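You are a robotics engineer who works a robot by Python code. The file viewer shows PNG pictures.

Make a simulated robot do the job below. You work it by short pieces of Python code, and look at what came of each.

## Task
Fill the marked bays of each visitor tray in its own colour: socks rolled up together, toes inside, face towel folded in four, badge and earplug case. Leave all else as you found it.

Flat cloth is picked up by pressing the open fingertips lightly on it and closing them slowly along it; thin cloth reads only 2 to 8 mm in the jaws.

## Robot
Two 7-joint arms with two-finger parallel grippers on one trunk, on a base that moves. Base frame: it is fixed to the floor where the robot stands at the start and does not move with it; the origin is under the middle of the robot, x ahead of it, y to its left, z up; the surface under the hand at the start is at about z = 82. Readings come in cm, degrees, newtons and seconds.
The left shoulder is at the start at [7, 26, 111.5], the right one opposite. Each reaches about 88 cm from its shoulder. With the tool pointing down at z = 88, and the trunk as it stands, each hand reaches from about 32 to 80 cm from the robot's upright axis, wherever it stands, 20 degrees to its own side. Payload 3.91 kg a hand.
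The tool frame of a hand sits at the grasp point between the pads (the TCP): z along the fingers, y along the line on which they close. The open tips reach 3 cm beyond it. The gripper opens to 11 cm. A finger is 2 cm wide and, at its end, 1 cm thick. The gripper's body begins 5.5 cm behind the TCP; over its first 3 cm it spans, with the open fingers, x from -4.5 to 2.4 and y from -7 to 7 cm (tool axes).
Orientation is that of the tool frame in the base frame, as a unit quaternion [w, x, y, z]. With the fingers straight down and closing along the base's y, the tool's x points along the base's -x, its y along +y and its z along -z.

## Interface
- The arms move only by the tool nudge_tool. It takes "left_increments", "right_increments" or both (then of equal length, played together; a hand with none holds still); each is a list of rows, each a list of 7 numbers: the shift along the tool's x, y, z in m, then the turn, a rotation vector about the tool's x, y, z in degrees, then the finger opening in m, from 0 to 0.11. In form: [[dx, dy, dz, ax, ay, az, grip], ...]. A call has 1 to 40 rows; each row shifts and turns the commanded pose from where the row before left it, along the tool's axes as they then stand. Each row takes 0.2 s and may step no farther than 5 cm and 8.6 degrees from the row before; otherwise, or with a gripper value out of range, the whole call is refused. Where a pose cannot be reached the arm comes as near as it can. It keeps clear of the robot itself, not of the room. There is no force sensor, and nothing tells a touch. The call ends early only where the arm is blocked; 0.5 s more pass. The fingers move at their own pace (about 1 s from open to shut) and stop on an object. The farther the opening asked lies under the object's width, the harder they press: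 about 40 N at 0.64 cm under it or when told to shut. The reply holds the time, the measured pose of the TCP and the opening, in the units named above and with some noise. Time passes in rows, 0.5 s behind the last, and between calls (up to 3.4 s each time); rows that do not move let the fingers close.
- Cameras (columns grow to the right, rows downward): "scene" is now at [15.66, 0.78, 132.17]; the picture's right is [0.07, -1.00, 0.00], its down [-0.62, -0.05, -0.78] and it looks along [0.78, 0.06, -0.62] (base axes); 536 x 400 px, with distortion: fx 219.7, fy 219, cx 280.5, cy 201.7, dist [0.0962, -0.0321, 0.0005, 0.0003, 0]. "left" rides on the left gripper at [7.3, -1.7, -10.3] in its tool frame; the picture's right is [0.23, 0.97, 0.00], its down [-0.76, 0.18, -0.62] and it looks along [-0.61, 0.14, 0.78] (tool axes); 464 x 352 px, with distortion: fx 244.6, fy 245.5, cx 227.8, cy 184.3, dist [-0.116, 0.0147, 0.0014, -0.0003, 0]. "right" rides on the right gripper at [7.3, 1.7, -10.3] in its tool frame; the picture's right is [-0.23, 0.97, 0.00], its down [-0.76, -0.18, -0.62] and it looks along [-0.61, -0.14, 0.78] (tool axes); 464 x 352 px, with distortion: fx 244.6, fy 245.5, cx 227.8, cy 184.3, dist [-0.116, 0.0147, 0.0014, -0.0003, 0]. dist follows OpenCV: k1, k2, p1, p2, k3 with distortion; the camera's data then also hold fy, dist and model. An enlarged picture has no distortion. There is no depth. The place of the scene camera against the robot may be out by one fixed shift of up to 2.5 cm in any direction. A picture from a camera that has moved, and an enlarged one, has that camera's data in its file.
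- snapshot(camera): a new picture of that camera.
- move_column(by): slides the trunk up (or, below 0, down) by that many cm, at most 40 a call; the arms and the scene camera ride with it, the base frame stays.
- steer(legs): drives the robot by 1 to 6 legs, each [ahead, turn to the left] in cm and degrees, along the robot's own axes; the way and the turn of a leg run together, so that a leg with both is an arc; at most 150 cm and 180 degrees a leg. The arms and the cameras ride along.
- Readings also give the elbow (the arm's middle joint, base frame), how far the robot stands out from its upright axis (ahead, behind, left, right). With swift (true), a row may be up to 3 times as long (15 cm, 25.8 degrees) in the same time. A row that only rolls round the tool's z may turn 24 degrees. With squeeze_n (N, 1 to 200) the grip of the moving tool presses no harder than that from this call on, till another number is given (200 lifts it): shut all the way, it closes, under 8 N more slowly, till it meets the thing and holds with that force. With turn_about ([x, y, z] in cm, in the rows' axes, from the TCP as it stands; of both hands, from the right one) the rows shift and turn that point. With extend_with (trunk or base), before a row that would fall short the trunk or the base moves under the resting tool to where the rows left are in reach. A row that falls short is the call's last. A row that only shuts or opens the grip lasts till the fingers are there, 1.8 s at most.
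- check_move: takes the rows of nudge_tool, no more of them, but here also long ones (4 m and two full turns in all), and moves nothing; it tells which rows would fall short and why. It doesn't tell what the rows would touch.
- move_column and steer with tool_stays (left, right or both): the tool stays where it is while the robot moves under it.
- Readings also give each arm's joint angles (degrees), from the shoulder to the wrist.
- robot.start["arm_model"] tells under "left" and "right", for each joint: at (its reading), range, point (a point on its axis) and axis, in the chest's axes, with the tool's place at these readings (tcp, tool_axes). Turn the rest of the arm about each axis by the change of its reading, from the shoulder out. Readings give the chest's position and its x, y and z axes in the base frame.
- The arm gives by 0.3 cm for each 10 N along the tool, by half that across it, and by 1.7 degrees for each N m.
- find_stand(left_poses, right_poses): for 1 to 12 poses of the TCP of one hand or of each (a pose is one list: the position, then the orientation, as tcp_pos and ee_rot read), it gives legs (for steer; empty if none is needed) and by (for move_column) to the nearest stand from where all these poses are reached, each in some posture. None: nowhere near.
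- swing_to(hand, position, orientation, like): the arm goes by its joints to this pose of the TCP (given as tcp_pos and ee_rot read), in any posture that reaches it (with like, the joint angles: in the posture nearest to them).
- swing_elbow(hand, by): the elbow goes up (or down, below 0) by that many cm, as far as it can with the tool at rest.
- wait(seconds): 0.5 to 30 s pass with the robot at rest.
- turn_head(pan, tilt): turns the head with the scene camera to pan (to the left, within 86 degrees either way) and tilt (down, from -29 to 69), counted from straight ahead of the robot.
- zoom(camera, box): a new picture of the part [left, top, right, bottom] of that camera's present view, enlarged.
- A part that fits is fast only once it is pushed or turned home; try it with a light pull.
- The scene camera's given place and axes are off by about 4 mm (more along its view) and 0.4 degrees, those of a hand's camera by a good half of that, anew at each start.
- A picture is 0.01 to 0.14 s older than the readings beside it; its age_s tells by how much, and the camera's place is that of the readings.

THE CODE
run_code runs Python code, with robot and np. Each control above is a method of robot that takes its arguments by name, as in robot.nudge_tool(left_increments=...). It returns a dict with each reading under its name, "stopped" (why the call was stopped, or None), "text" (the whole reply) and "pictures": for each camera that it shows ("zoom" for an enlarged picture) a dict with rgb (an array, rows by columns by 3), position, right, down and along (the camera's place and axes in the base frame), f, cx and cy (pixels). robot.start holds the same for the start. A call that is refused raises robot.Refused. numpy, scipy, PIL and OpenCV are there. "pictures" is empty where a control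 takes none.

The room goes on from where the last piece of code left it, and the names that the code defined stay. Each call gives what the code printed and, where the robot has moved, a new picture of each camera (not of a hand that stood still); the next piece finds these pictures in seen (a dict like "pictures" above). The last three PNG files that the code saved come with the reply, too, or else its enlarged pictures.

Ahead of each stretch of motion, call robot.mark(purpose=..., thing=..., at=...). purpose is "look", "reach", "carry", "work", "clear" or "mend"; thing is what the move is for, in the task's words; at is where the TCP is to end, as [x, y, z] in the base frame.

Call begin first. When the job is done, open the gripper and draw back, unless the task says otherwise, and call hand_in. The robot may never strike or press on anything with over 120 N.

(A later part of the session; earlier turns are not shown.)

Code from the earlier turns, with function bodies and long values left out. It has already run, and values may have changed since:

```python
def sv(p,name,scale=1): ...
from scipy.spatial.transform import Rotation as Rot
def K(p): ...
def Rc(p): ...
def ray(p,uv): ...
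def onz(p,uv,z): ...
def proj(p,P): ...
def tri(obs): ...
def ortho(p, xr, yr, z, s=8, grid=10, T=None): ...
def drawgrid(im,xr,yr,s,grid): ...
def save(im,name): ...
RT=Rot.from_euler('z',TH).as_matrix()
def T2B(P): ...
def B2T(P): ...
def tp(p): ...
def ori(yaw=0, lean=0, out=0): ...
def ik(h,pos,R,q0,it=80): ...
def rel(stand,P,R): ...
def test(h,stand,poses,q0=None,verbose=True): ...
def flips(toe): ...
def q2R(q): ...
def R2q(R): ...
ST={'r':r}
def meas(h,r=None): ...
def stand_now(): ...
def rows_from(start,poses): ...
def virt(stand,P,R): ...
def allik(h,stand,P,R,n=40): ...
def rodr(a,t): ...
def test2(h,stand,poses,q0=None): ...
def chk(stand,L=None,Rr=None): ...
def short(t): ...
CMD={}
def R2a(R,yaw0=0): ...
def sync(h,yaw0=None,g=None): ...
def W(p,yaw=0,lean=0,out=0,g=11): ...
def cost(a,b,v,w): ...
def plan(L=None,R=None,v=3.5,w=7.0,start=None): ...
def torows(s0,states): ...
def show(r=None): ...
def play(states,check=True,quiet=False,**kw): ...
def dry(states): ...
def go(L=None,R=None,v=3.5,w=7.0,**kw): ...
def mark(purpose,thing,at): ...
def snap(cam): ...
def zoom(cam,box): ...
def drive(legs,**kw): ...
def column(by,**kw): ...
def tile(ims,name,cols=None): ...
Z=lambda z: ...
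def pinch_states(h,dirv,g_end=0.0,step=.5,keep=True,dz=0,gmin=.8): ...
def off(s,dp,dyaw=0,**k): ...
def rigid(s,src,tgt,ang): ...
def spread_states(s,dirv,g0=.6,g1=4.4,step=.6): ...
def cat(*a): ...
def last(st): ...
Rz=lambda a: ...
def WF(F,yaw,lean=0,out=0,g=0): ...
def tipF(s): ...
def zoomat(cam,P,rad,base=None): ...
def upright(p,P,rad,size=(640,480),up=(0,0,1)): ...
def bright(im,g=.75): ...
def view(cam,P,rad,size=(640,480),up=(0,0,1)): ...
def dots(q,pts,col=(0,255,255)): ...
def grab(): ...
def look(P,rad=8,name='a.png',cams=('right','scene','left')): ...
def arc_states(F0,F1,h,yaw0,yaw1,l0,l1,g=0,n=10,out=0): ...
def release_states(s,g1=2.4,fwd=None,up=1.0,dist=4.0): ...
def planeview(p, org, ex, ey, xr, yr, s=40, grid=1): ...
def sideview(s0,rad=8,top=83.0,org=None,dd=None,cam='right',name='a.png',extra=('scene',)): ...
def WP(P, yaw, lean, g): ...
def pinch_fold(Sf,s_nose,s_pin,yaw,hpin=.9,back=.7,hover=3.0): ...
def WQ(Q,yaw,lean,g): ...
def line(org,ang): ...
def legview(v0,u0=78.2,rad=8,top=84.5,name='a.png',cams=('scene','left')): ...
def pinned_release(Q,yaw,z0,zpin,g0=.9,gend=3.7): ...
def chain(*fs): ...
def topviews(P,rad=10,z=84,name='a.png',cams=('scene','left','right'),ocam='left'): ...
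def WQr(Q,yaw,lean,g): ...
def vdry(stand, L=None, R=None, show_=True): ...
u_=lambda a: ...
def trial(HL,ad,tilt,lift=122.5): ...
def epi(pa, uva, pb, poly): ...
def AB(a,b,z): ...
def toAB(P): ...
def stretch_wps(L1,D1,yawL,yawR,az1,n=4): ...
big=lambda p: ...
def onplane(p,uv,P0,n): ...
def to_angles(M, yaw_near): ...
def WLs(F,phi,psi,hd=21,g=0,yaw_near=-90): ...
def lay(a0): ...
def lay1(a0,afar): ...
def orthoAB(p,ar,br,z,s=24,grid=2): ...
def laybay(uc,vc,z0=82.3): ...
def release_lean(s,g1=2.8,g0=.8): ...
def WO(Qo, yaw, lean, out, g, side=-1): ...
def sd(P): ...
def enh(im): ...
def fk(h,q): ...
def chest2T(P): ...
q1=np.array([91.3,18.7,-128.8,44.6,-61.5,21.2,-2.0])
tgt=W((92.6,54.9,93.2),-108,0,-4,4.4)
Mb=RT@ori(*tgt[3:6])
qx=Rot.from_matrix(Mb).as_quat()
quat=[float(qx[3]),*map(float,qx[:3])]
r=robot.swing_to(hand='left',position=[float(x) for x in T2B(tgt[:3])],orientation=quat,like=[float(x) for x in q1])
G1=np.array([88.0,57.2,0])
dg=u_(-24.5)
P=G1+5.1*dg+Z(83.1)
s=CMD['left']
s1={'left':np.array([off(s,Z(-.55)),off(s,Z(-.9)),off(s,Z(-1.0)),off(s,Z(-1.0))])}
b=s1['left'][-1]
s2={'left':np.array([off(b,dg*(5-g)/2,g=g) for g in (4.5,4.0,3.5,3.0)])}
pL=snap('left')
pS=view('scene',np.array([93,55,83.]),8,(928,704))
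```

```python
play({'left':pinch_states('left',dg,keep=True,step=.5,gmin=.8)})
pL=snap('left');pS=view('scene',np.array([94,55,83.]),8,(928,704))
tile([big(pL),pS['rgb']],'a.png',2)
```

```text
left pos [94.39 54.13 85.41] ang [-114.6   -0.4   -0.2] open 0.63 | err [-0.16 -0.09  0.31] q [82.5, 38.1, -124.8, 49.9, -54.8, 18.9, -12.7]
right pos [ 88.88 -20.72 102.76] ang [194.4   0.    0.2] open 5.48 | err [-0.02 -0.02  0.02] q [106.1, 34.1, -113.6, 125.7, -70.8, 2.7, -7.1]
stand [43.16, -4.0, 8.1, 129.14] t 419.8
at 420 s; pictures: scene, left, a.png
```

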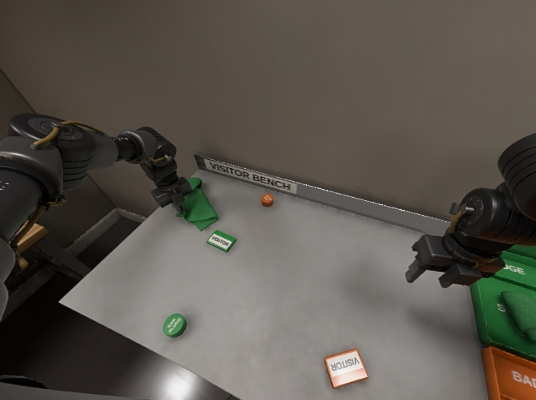

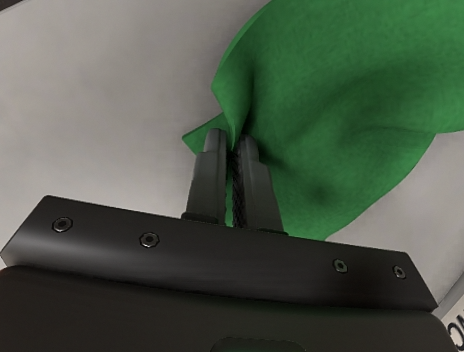

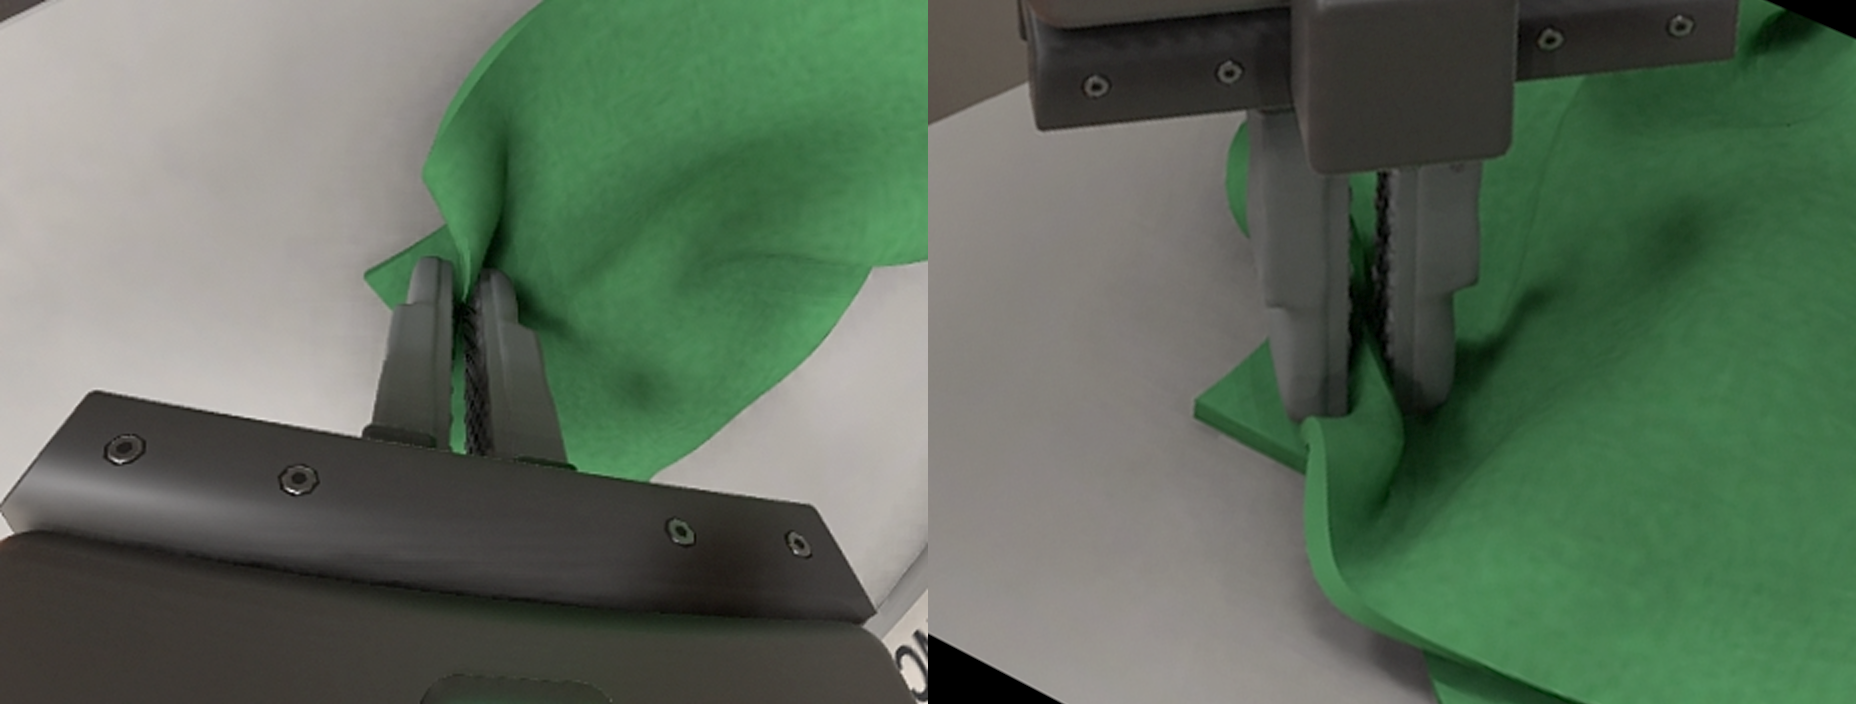

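```python
HD=8.0;RO=np.array([43.2,-3.85,0]);A21=u_(HD);B21=u_(HD+90)
s=CMD['left'];p0=s[:3].copy()
L=[off(s,Z(8)+dg*.5),W((95,52.5,105),-110,0,0,0),W((94.5,48,117),-100,0,0,0),W((95.5,35,122.3),-85,0,0,0),W(AB(56,7.5,122.5),-66,0,0,0)]
sr=CMD['right'];Rend=W(AB(44,-17,103),HD+239,0,-68,5.5)
R=[sr+(Rend-sr)*t for t in (.12,.35,.6,.8,1)]
st=plan(L=L,R=R,v=[2.2,2.8,3,3,3]);dry(st)
```

```text
27 rows every row is in reach
at 420 s; pictures: scene
```

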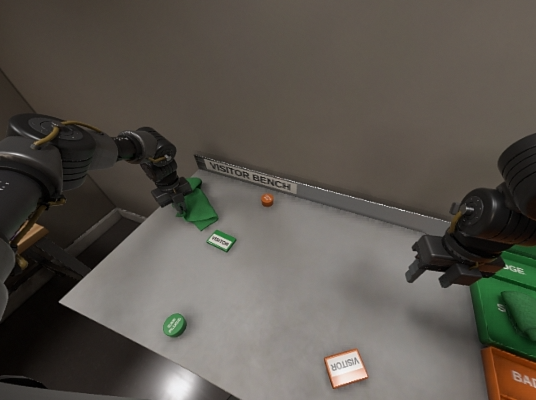

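```python
mark('work','green face towel',L[-1][:3])
play(st)
Pc=AB(56,5,104)
vs=[view('scene',Pc,20,(800,800)),view('right',Pc-Z(3),16,(800,800))];pL=snap('left')
tile([vs[0]['rgb'],vs[1]['rgb'],big(pL)],'a.png',2)
```

```text
left pos [ 97.6   11.39 122.16] ang [-66.1   0.1  -0.2] open 0.64 | err [-0.01  0.01 -0.34] q [127.4, 2.6, -119.5, 80.0, -70.3, 41.3, 90.6]
right pos [ 89.29 -14.56 103.1 ] ang [247.1   0.  -67.9] open 5.48 | err [0.15 0.   0.1 ] q [58.2, 65.6, -92.1, 131.6, -2.3, -13.0, -117.5]
stand [43.28, -3.91, 8.1, 129.15] t 425.8
at 426 s; pictures: scene, right, left, a.png
```

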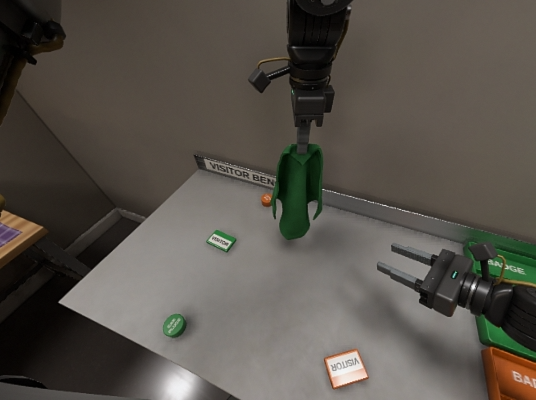

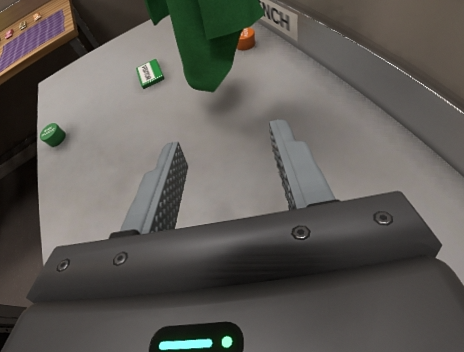

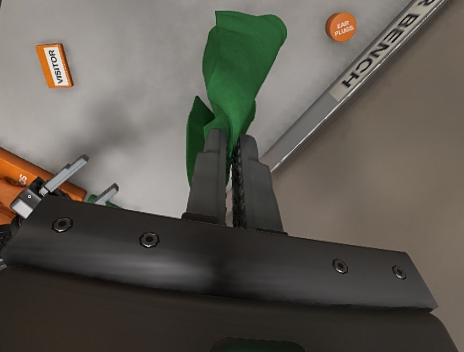

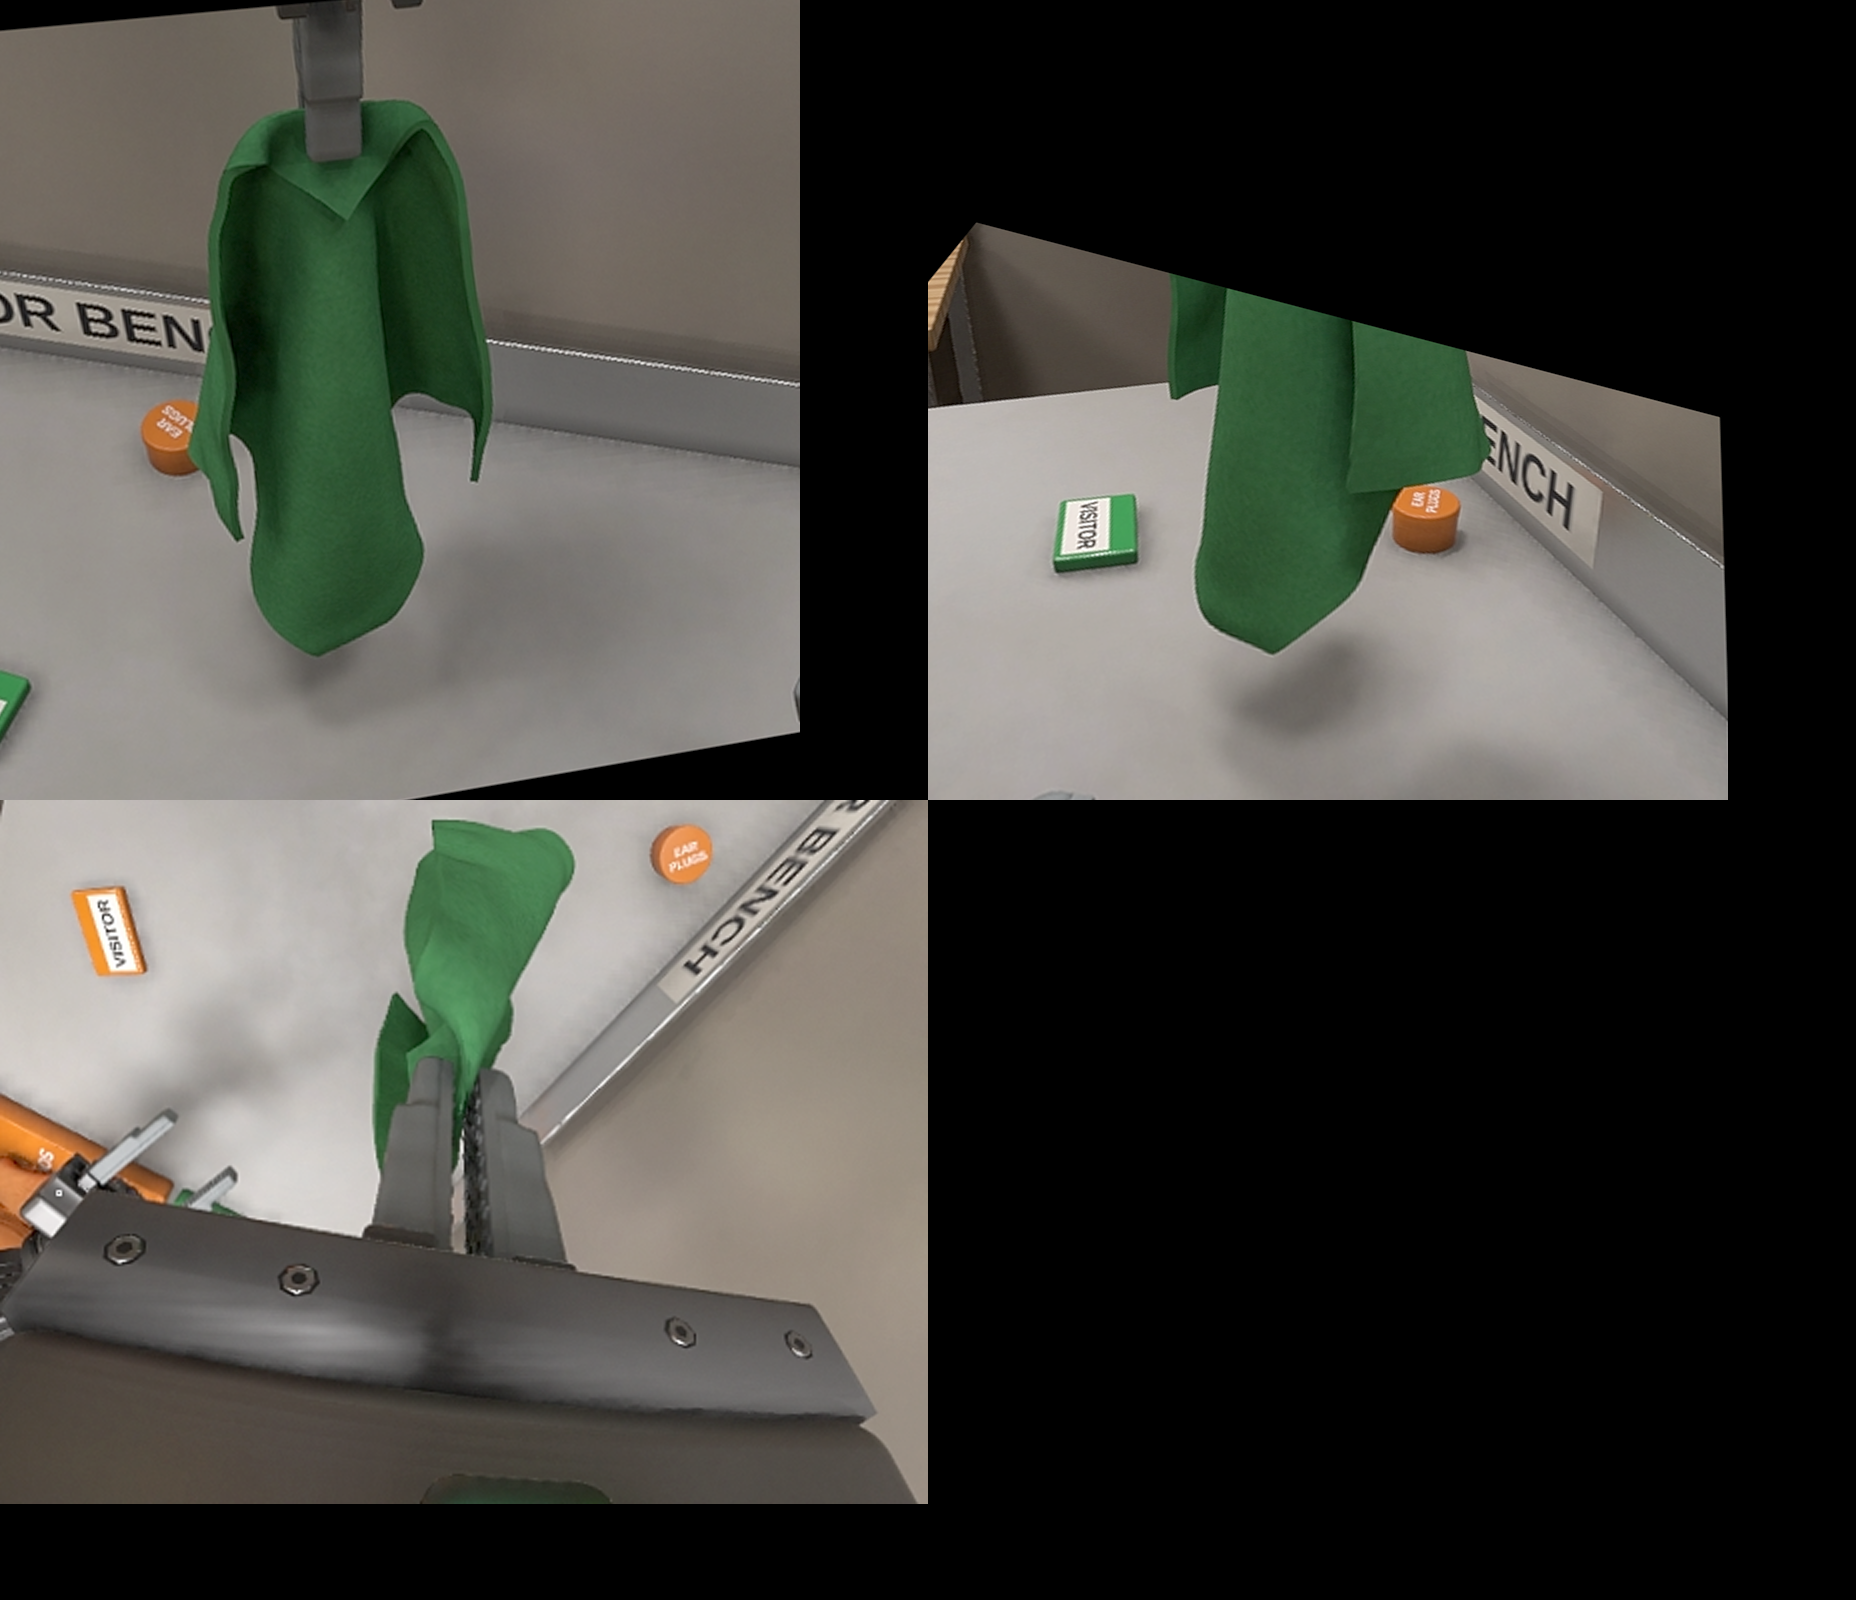

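```python
Cg,e=tri([(vs[1],(419,492)),(pL,(198,96.5))]);print(Cg,e,toAB(Cg),tri([(vs[1],(419,492)),(vs[0],(474,481))]))
ws=[view(c,Cg+Z(2)+A21*2,7,(640,640)) for c in ('right','left','scene')]
tile([w['rgb'] for w in ws],'a.png',3)
```

```text
[97.18325404  5.58149154 98.55598181] [0.47, 0.47] [54.77  1.83 98.56] (array([97.48649053,  4.8559193 , 99.04963504]), [0.1, 0.1])
at 430 s; pictures: a.png
```

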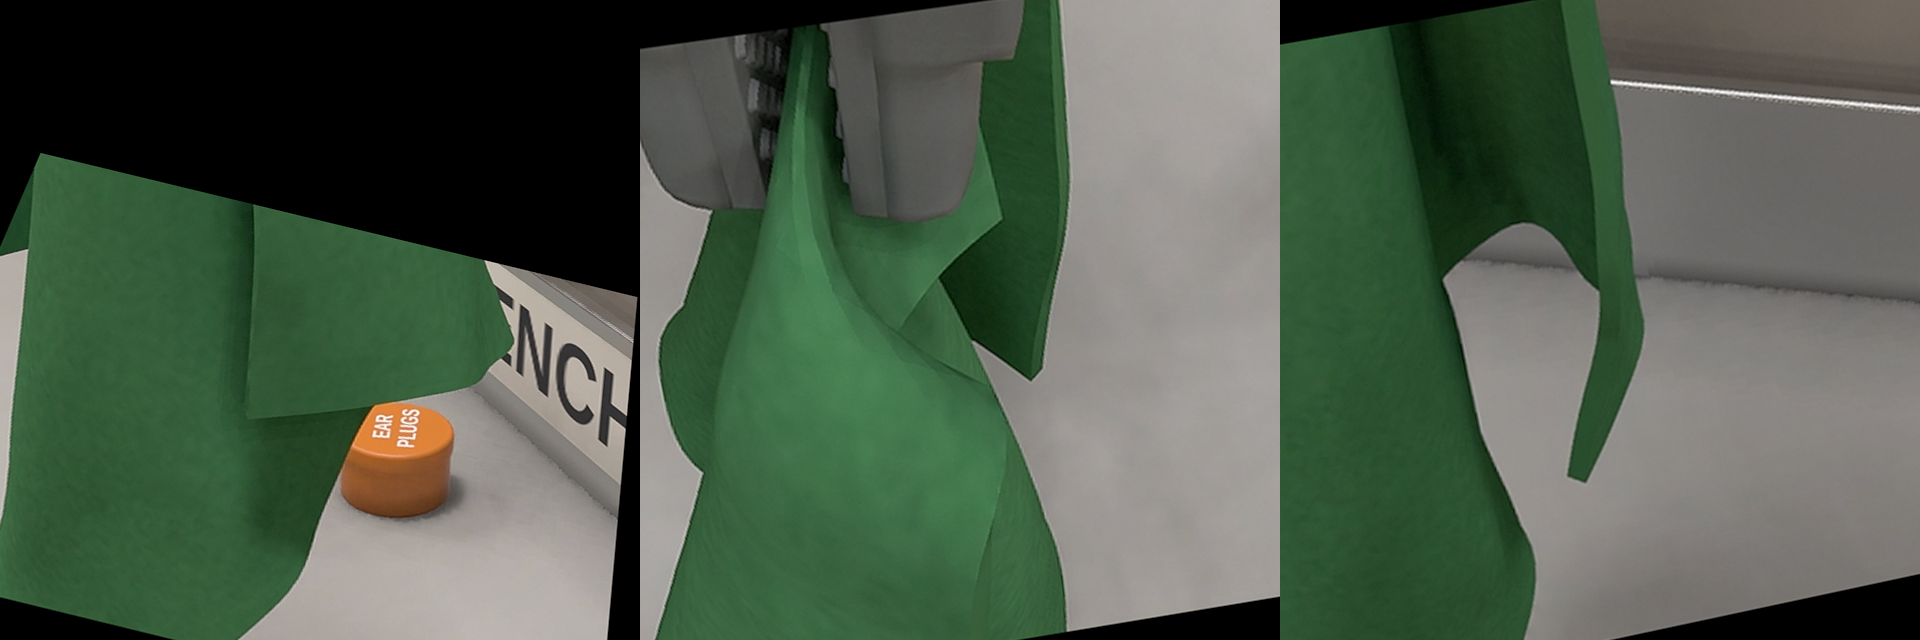

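```python
wR,wL,wS=ws
print(tri([(wR,(248,419)),(wL,(392,379))]),tri([(wR,(248,419)),(wS,(297,480))]))
for q in [(250,350),(254,280),(255,215)]:
    print('up',q,epi(wR,q,wL,[(395,377),(410,300),(424,200),(420,80),(412,0)]),epi(wR,q,wS,[(297,480),(315,380),(324,300),(322,200),(312,100),(297,0)]))
for q in [(310,413),(370,405),(430,394),(478,382)]:
    print('lo',q,epi(wR,q,wL,[(392,379),(332,341),(250,290)]),epi(wR,q,wS,[(303,480),(335,410),(358,335),(350,300)]))
```

```text
(array([97.39734999,  5.67171142, 98.54701017]), [0.0, 0.0]) (array([97.22152108,  6.11773333, 98.00991931]), [0.43, 0.43])
up (250, 350) (array([ 97.38,   5.4 , 100.34]), [0.0, 0.0], array([402., 342.])) (array([ 97.51,   5.8 , 100.14]), [0.01, 0.01], array([313., 390.]))
up (254, 280) (array([ 97.42,   5.14, 102.05]), [0.0, 0.0], array([410., 301.])) (array([ 97.59,   5.66, 101.82]), [0.0, 0.0], array([320., 337.]))
up (255, 215) (array([ 97.44,   5.06, 103.5 ]), [0.0, 0.0], array([414., 269.])) (array([ 97.61,   5.58, 103.29]), [0.01, 0.01], array([324., 290.]))
lo (310, 413) (array([98.78,  5.5 , 98.51]), [0.01, 0.01], array([342., 347.])) (array([98.73,  5.37, 98.58]), [0.01, 0.01], array([339., 396.]))
lo (370, 405) (array([100.17,   5.35,  98.52]), [0.0, 0.0], array([292., 316.])) (array([100.1 ,   5.22,  98.59]), [0.01, 0.01], array([353., 350.]))
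lo (430, 394) (array([101.45,   5.2 ,  98.58]), [0.12, 0.12], array([250., 290.])) (array([101.71,   5.49,  98.44]), [0.0, 0.0], array([350., 301.]))
lo (478, 382) (array([101.96,   5.01,  98.69]), [0.67, 0.67], array([250., 290.])) (array([102.59,   5.54,  98.18]), [0.48, 0.48], array([350., 301.]))
at 430 s; pictures: none, as the robot has not moved
```

```python
C4=np.array([97.4,5.67,98.55]);eu=np.array([0.01,-0.12,0.99]);el=np.array([.993,-.117,0])
F=C4+2.9*el+1.25*eu
yg,og=195,-84
g1=WF(F+u_(98)*.25,yg,0,og,g=4.0);d=ori(yg,0,og)[:,2]
pre=off(g1,-5.5*d,2,g=4.5)
mid=W(AB(44.5,-7,101.5),215,0,-78,5)
sa=plan(R=[mid,pre,g1],v=[3,3,2])
def stretch2(L1,R1,hd,n=4):
    L0=tipF(CMD['left']);R0=tipF(CMD['right']);d=R0-L0;D0=np.linalg.norm(d);d1=R1-L1;D1=np.linalg.norm(d1)
    el0=np.degrees(np.arcsin(-d[2]/D0));az0=np.degrees(np.arctan2(d[1],d[0]));el1=np.degrees(np.arcsin(-d1[2]/D1));az1=np.degrees(np.arctan2(d1[1],d1[0]))
    sl,sr=CMD['left'],CMD['right'];Ls=[];Rs=[];le=WLs(L1,85,85,hd=hd)
    for t in np.linspace(0,1,n+1)[1:]:
        P=L0+(L1-L0)*t;P[2]=L0[2]+(L1[2]-L0[2])*t**2
        el=np.radians(el0+(el1-el0)*t);az=az0+(az1-az0)*t
        Q=P+(D0+(D1-D0)*t)*(np.cos(el)*u_(az)-Z(np.sin(el)))
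        Ls.append(WF(P,*(sl[3:6]+(le[3:6]-sl[3:6])*t),0))
        Rs.append(WF(Q,sr[3]+(hd+270-sr[3])*t,0,sr[5]*(1-t),0))
    return plan(L=Ls,R=Rs,v=2.5,w=6.5)
hold=lambda st,h:{**st,h:np.repeat(CMD[h][None],len(next(iter(st.values()))),0)}
dry(sa)
dry(chain(lambda:hold(sa,'left'),lambda:stretch2(AB(49,6.3,109.8),AB(49,-14.8,112),HD)))
```

```text
13 rows right hand would fall short: row 6, 7, 8, 9, 10, 11 (row 6: joint 7 at its end; short by 1.1 cm and 3.0 degrees; another posture of the arm reaches the last pose)
34 rows right hand would fall short: row 6, 7, 8, 9, 10, 11 (row 6: joint 7 at its end; short by 1.1 cm and 3.0 degrees; another posture of the arm reaches the last pose)
at 433 s; pictures: scene
```

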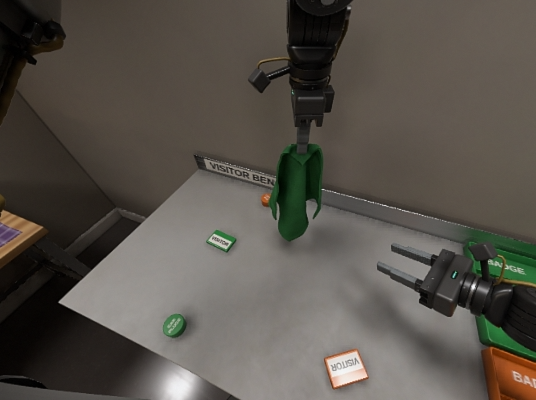

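```python
def trial(rot,Lp,og=-80):
    sl=CMD['left'];Lend=W(Lp,sl[3]+rot,0,0,0);Rm=Rz(rot)
    Fp=Lp+Rm@(F-sl[:3]);yg=180-7+rot+4
    g1=WF(Fp,yg,0,og,g=4.0);d=ori(yg,0,og)[:,2];pre=off(g1,-7.5*d+Z(-.5),2,g=5)
    sa=plan(L=[Lend],R=[pre],w=6)
    print(rot,np.round(toAB(Fp),1),end=' ')
    dry(chain(lambda:sa,lambda:hold(plan(R=[g1]),'left'),lambda:stretch2(AB(49,6.3,109.8),AB(49,-14.8,112),HD)))
    return sa
for rot in (35,45,55):
    sa=trial(rot,AB(54,5,122.5))
```

```text
35 [59.2  0.7 99.8] 31 rows every row is in reach
45 [59.9  1.7 99.8] 32 rows every row is in reach
55 [60.4  2.7 99.8] 34 rows every row is in reach
at 435 s; pictures: scene
```

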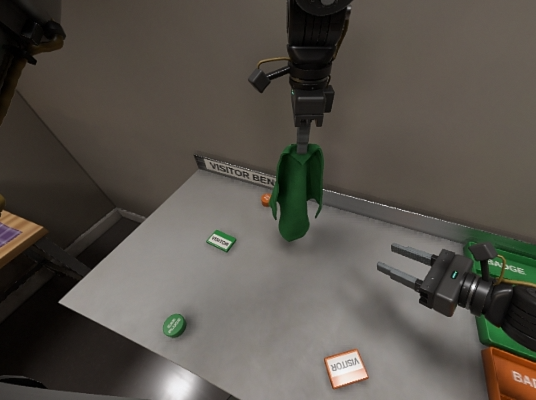

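```python
sa=trial(38,AB(54,5,122.5))
mark('reach','green face towel',sa['right'][-1][:3])
play(sa)
sl0=W(AB(56,7.5,122.5));Cg=AB(54,5,122.5)+Rz(38)@(C4-sl0[:3])
ws=[view(c,Cg+Z(2)+u_(31)*1.5,7,(640,640)) for c in ('right','left','scene')]
tile([w['rgb'] for w in ws],'a.png',3);print(Cg)
```

```text
38 [59.4  1.  99.8] 32 rows every row is in reach
left pos [ 95.94   8.49 122.35] ang [-28.2   0.3  -0.2] open 0.64 | err [-0.04 -0.13 -0.15] q [127.4, 1.3, -115.8, 82.9, -71.0, 40.0, 133.5]
right pos [ 93.52  -0.68 101.05] ang [217.3  -0.1 -79.7] open 5.01 | err [ 0.08 -0.13 -0.06] q [32.8, 27.4, -82.9, 122.2, 47.7, -43.6, -162.2]
stand [43.24, -3.8, 8.1, 129.23] t 437.8
[99.32187556  3.99443554 98.55      ]
at 438 s; pictures: scene, right, left, a.png
```

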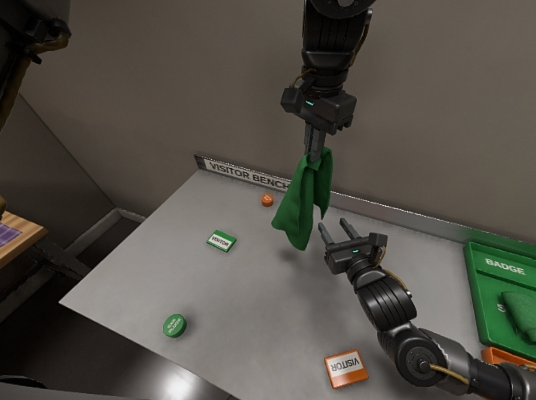

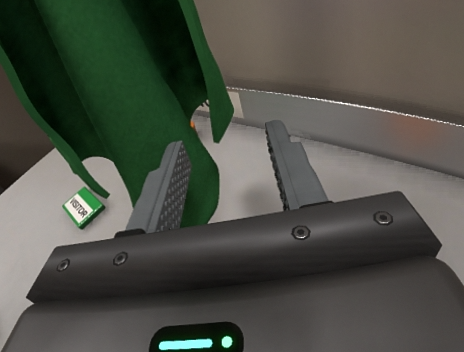

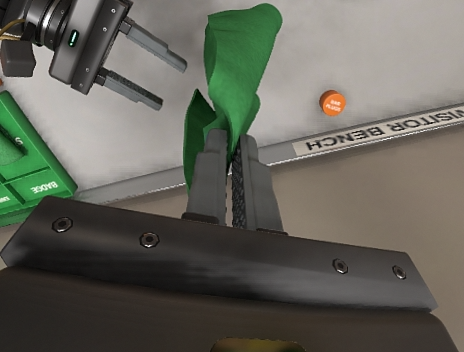

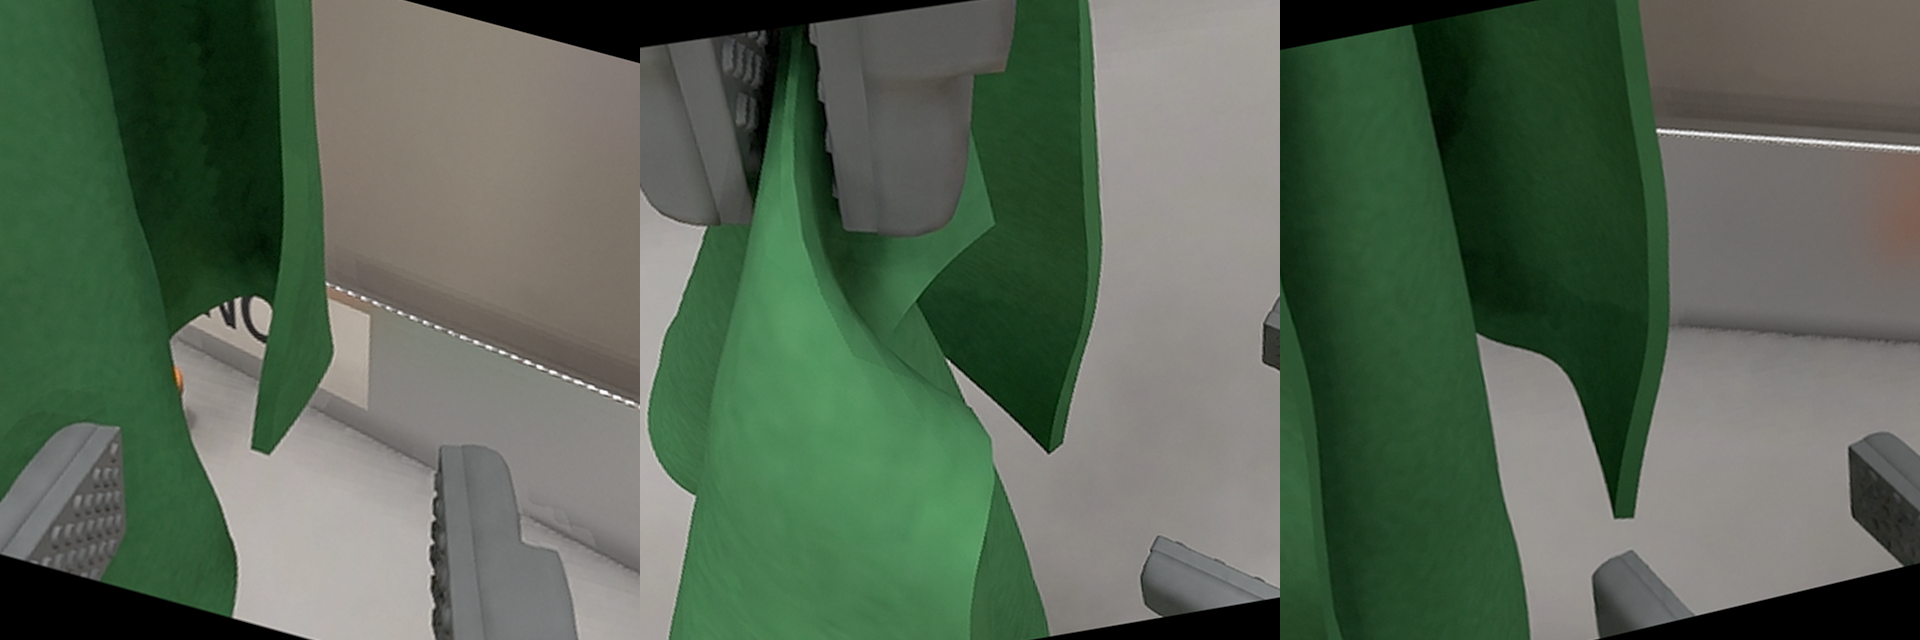

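```python
ws=[view(c,Cg+Z(2)+u_(31)*1.5,7,(640,640)) for c in ('right','left','scene')]
tile([w['rgb'] for w in ws],'a.png',3)
```

```text
at 442 s; pictures: a.png
```

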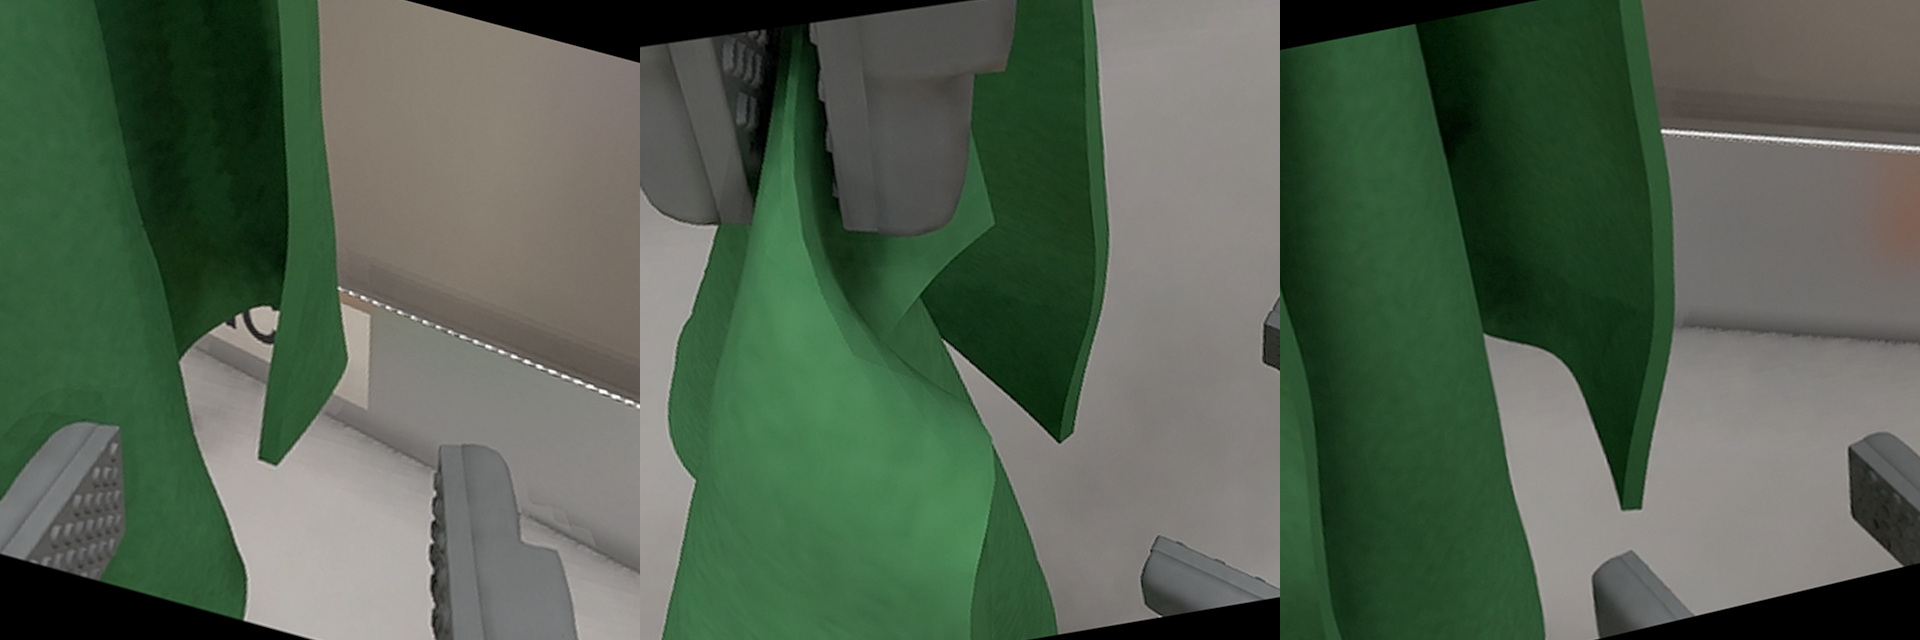

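```python
wR,wL,wS=ws
C4,e=tri([(wR,(268,463)),(wL,(426,439))]);print(C4,e)
lo=epi(wR,(310,410),wL,[(424,441),(360,385),(303,340)]);print(lo)
up=epi(wR,(285,330),wL,[(427,437),(445,360),(460,280),(460,200)]);print(up)
el=lo[0]-C4;el/=np.linalg.norm(el);eu=up[0]-C4;eu/=np.linalg.norm(eu);print(el,eu,np.degrees(np.arctan2(el[1],el[0])))
F=C4+2.9*el+1.25*eu
g1=WF(F,214,0,-82,g=3.8);print(g1,CMD['right'])
sa=plan(R=[g1],v=2.2)
dry(chain(lambda:hold(sa,'left'),lambda:stretch2(AB(49,6.3,109.8),AB(49,-14.8,112),HD)))
```

```text
[97.66532608  3.51867035 98.92036509] [0.05, 0.05]
(array([99.99,  4.51, 98.61]), [0.0, 0.0], array([342., 371.]))
(array([ 97.97,   3.21, 101.96]), [0.0, 0.0], array([442., 372.]))
[ 0.91299489  0.38933585 -0.12189311] [ 0.09922872 -0.10053031  0.98997339] 23.09524941447286
[ 97.97413884   2.86082881 100.22186111 214.           0.         -82.           3.8       ] [ 93.43177694  -0.54157848 101.11080587 217.           0.         -80.           5.        ]
23 rows every row is in reach
at 442 s; pictures: scene
```

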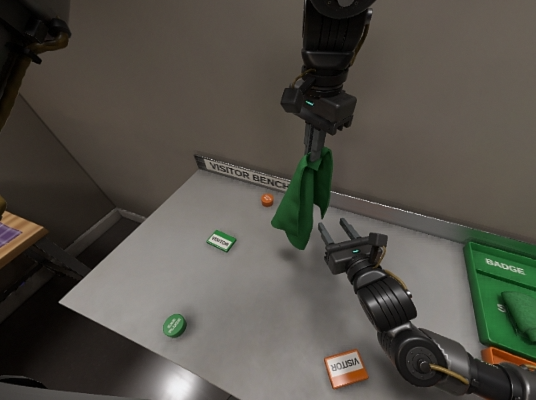

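```python
mark('reach','green face towel',g1[:3])
play(sa)
ws=[view(c,F,6,(640,640)) for c in ('right','left','scene')]
tile([w['rgb'] for w in ws],'a.png',3)
```

```text
left pos [ 95.95   8.51 122.35] ang [-28.3   0.2  -0.2] open 0.64 | err [-0.03 -0.11 -0.15] q [127.4, 1.3, -115.8, 82.9, -71.0, 40.0, 133.4]
right pos [ 98.04   2.89 100.49] ang [214.2  -0.2 -81.8] open 3.78 | err [0.06 0.03 0.27] q [35.5, 21.2, -81.0, 110.4, 44.8, -41.1, -156.9]
stand [43.26, -3.78, 8.1, 129.23] t 443.6
at 444 s; pictures: scene, right, a.png
```

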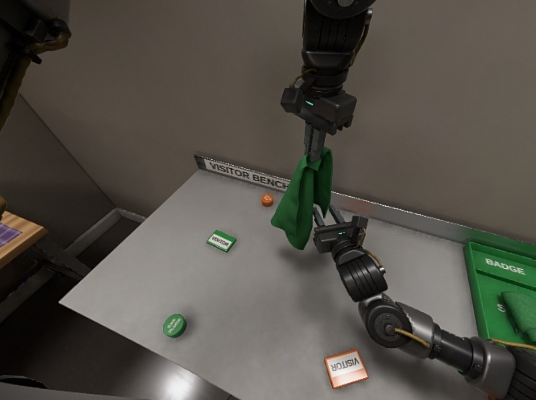

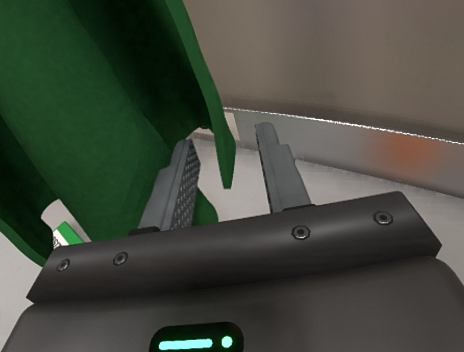

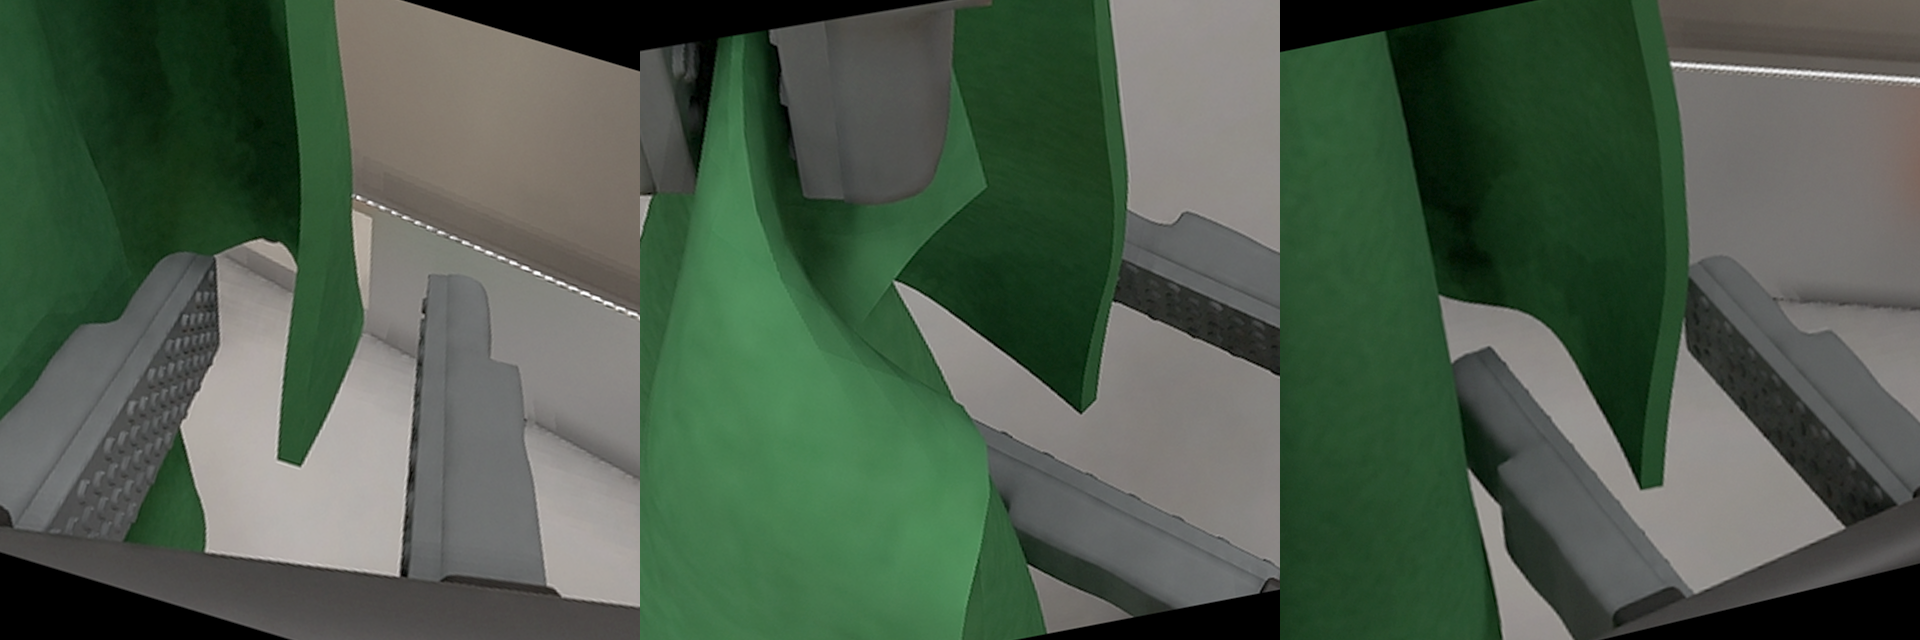

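```python
play({'right':np.array([off(CMD['right'],[0,0,0],g=0)])},quiet=True)
op=ST['r']['right_opening'];print(op)
if op>.15:
    st=stretch2(AB(48,6.2,110.0),AB(48,-14.8,112),HD)
    mark('work','green face towel',st['right'][-1][:3])
    play(st)
pS=view('scene',AB(48,-4,100),19,(900,800));pL=snap('left');pR=snap('right')
tile([pS['rgb']],'a.png');tile([big(pL),big(pR)],'b.png',2)
```

```text
0.28
left pos [ 89.65  10.98 112.21] ang [-85.6   1.5  44.7] open 0.64 | err [-0.   -0.09  0.08] q [105.4, 39.1, -109.8, 116.0, -31.3, 16.0, 80.6]
right pos [ 93.08 -11.68 114.93] ang [278.    0.1   0.2] open 0.28 | err [ 0.29  0.14 -0.07] q [120.6, 20.5, -110.4, 111.0, -71.5, 23.2, -90.8]
stand [43.22, -3.82, 8.1, 129.08] t 452.1
at 452 s; pictures: scene, right, left, a.png, b.png
```

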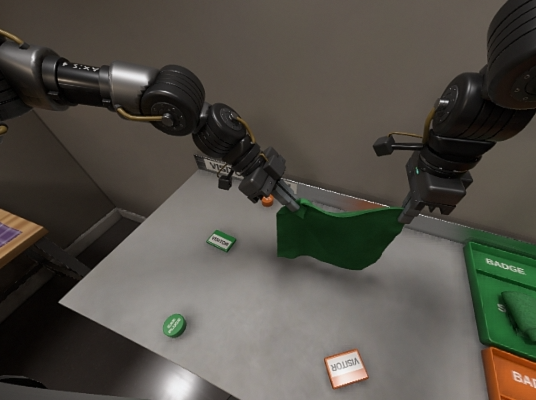

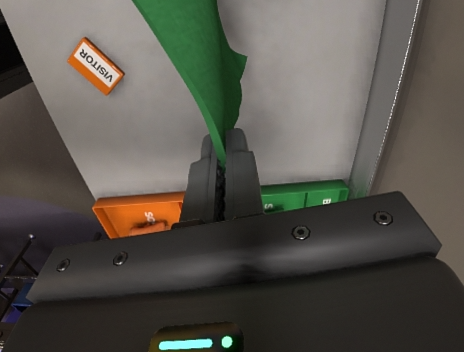

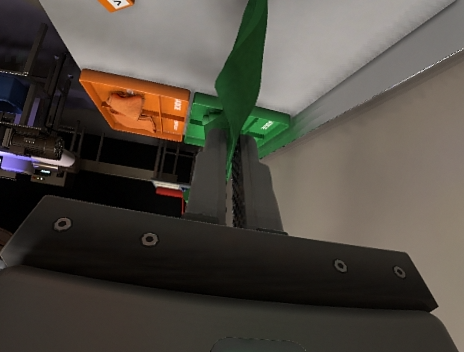

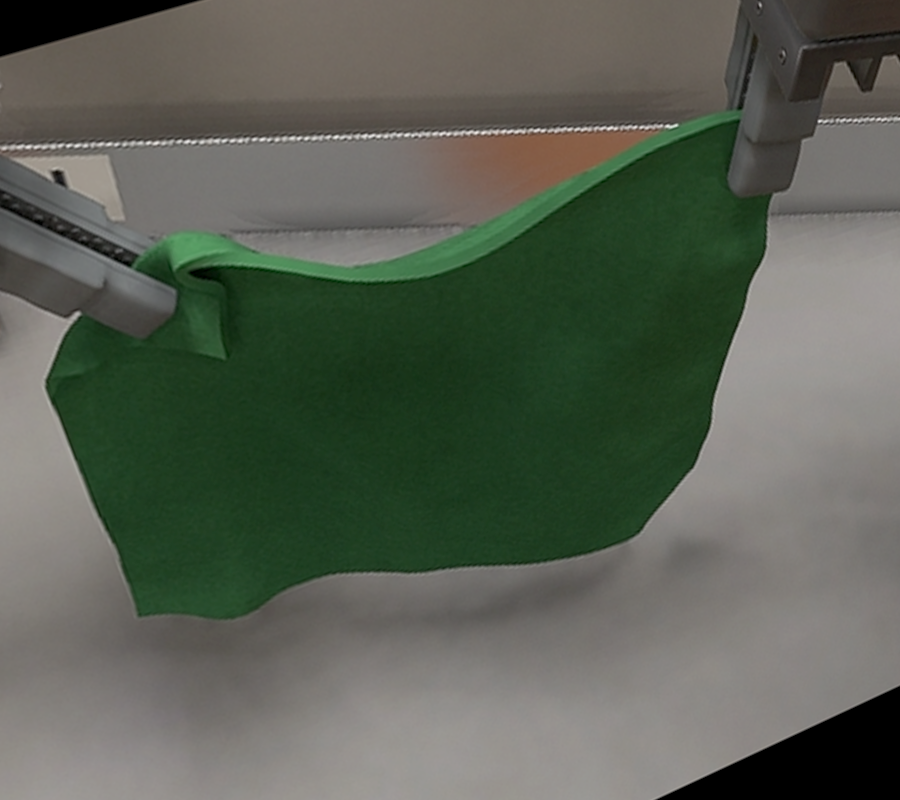

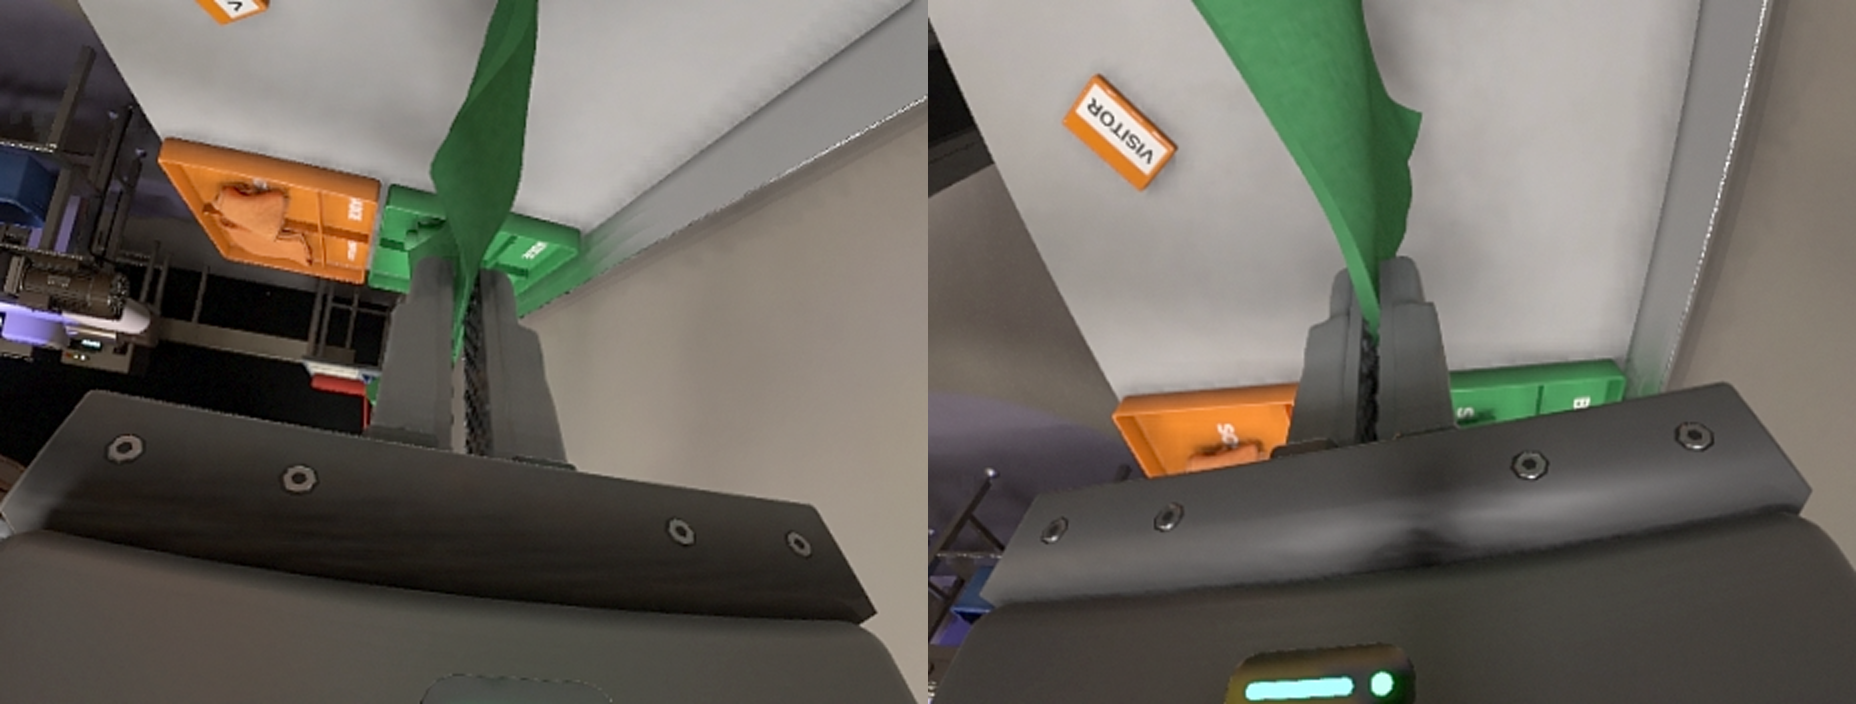

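```python
Pq=AB(50,-12,90)
ws=[view(c,Pq,8,(640,640)) for c in ('right','scene')]
tile([w['rgb'] for w in ws],'a.png',2)
pR=snap('right');sv(zoom('right',[190,10,290,130]),'b.png')
```

```text
at 454 s; pictures: a.png, b.png
```

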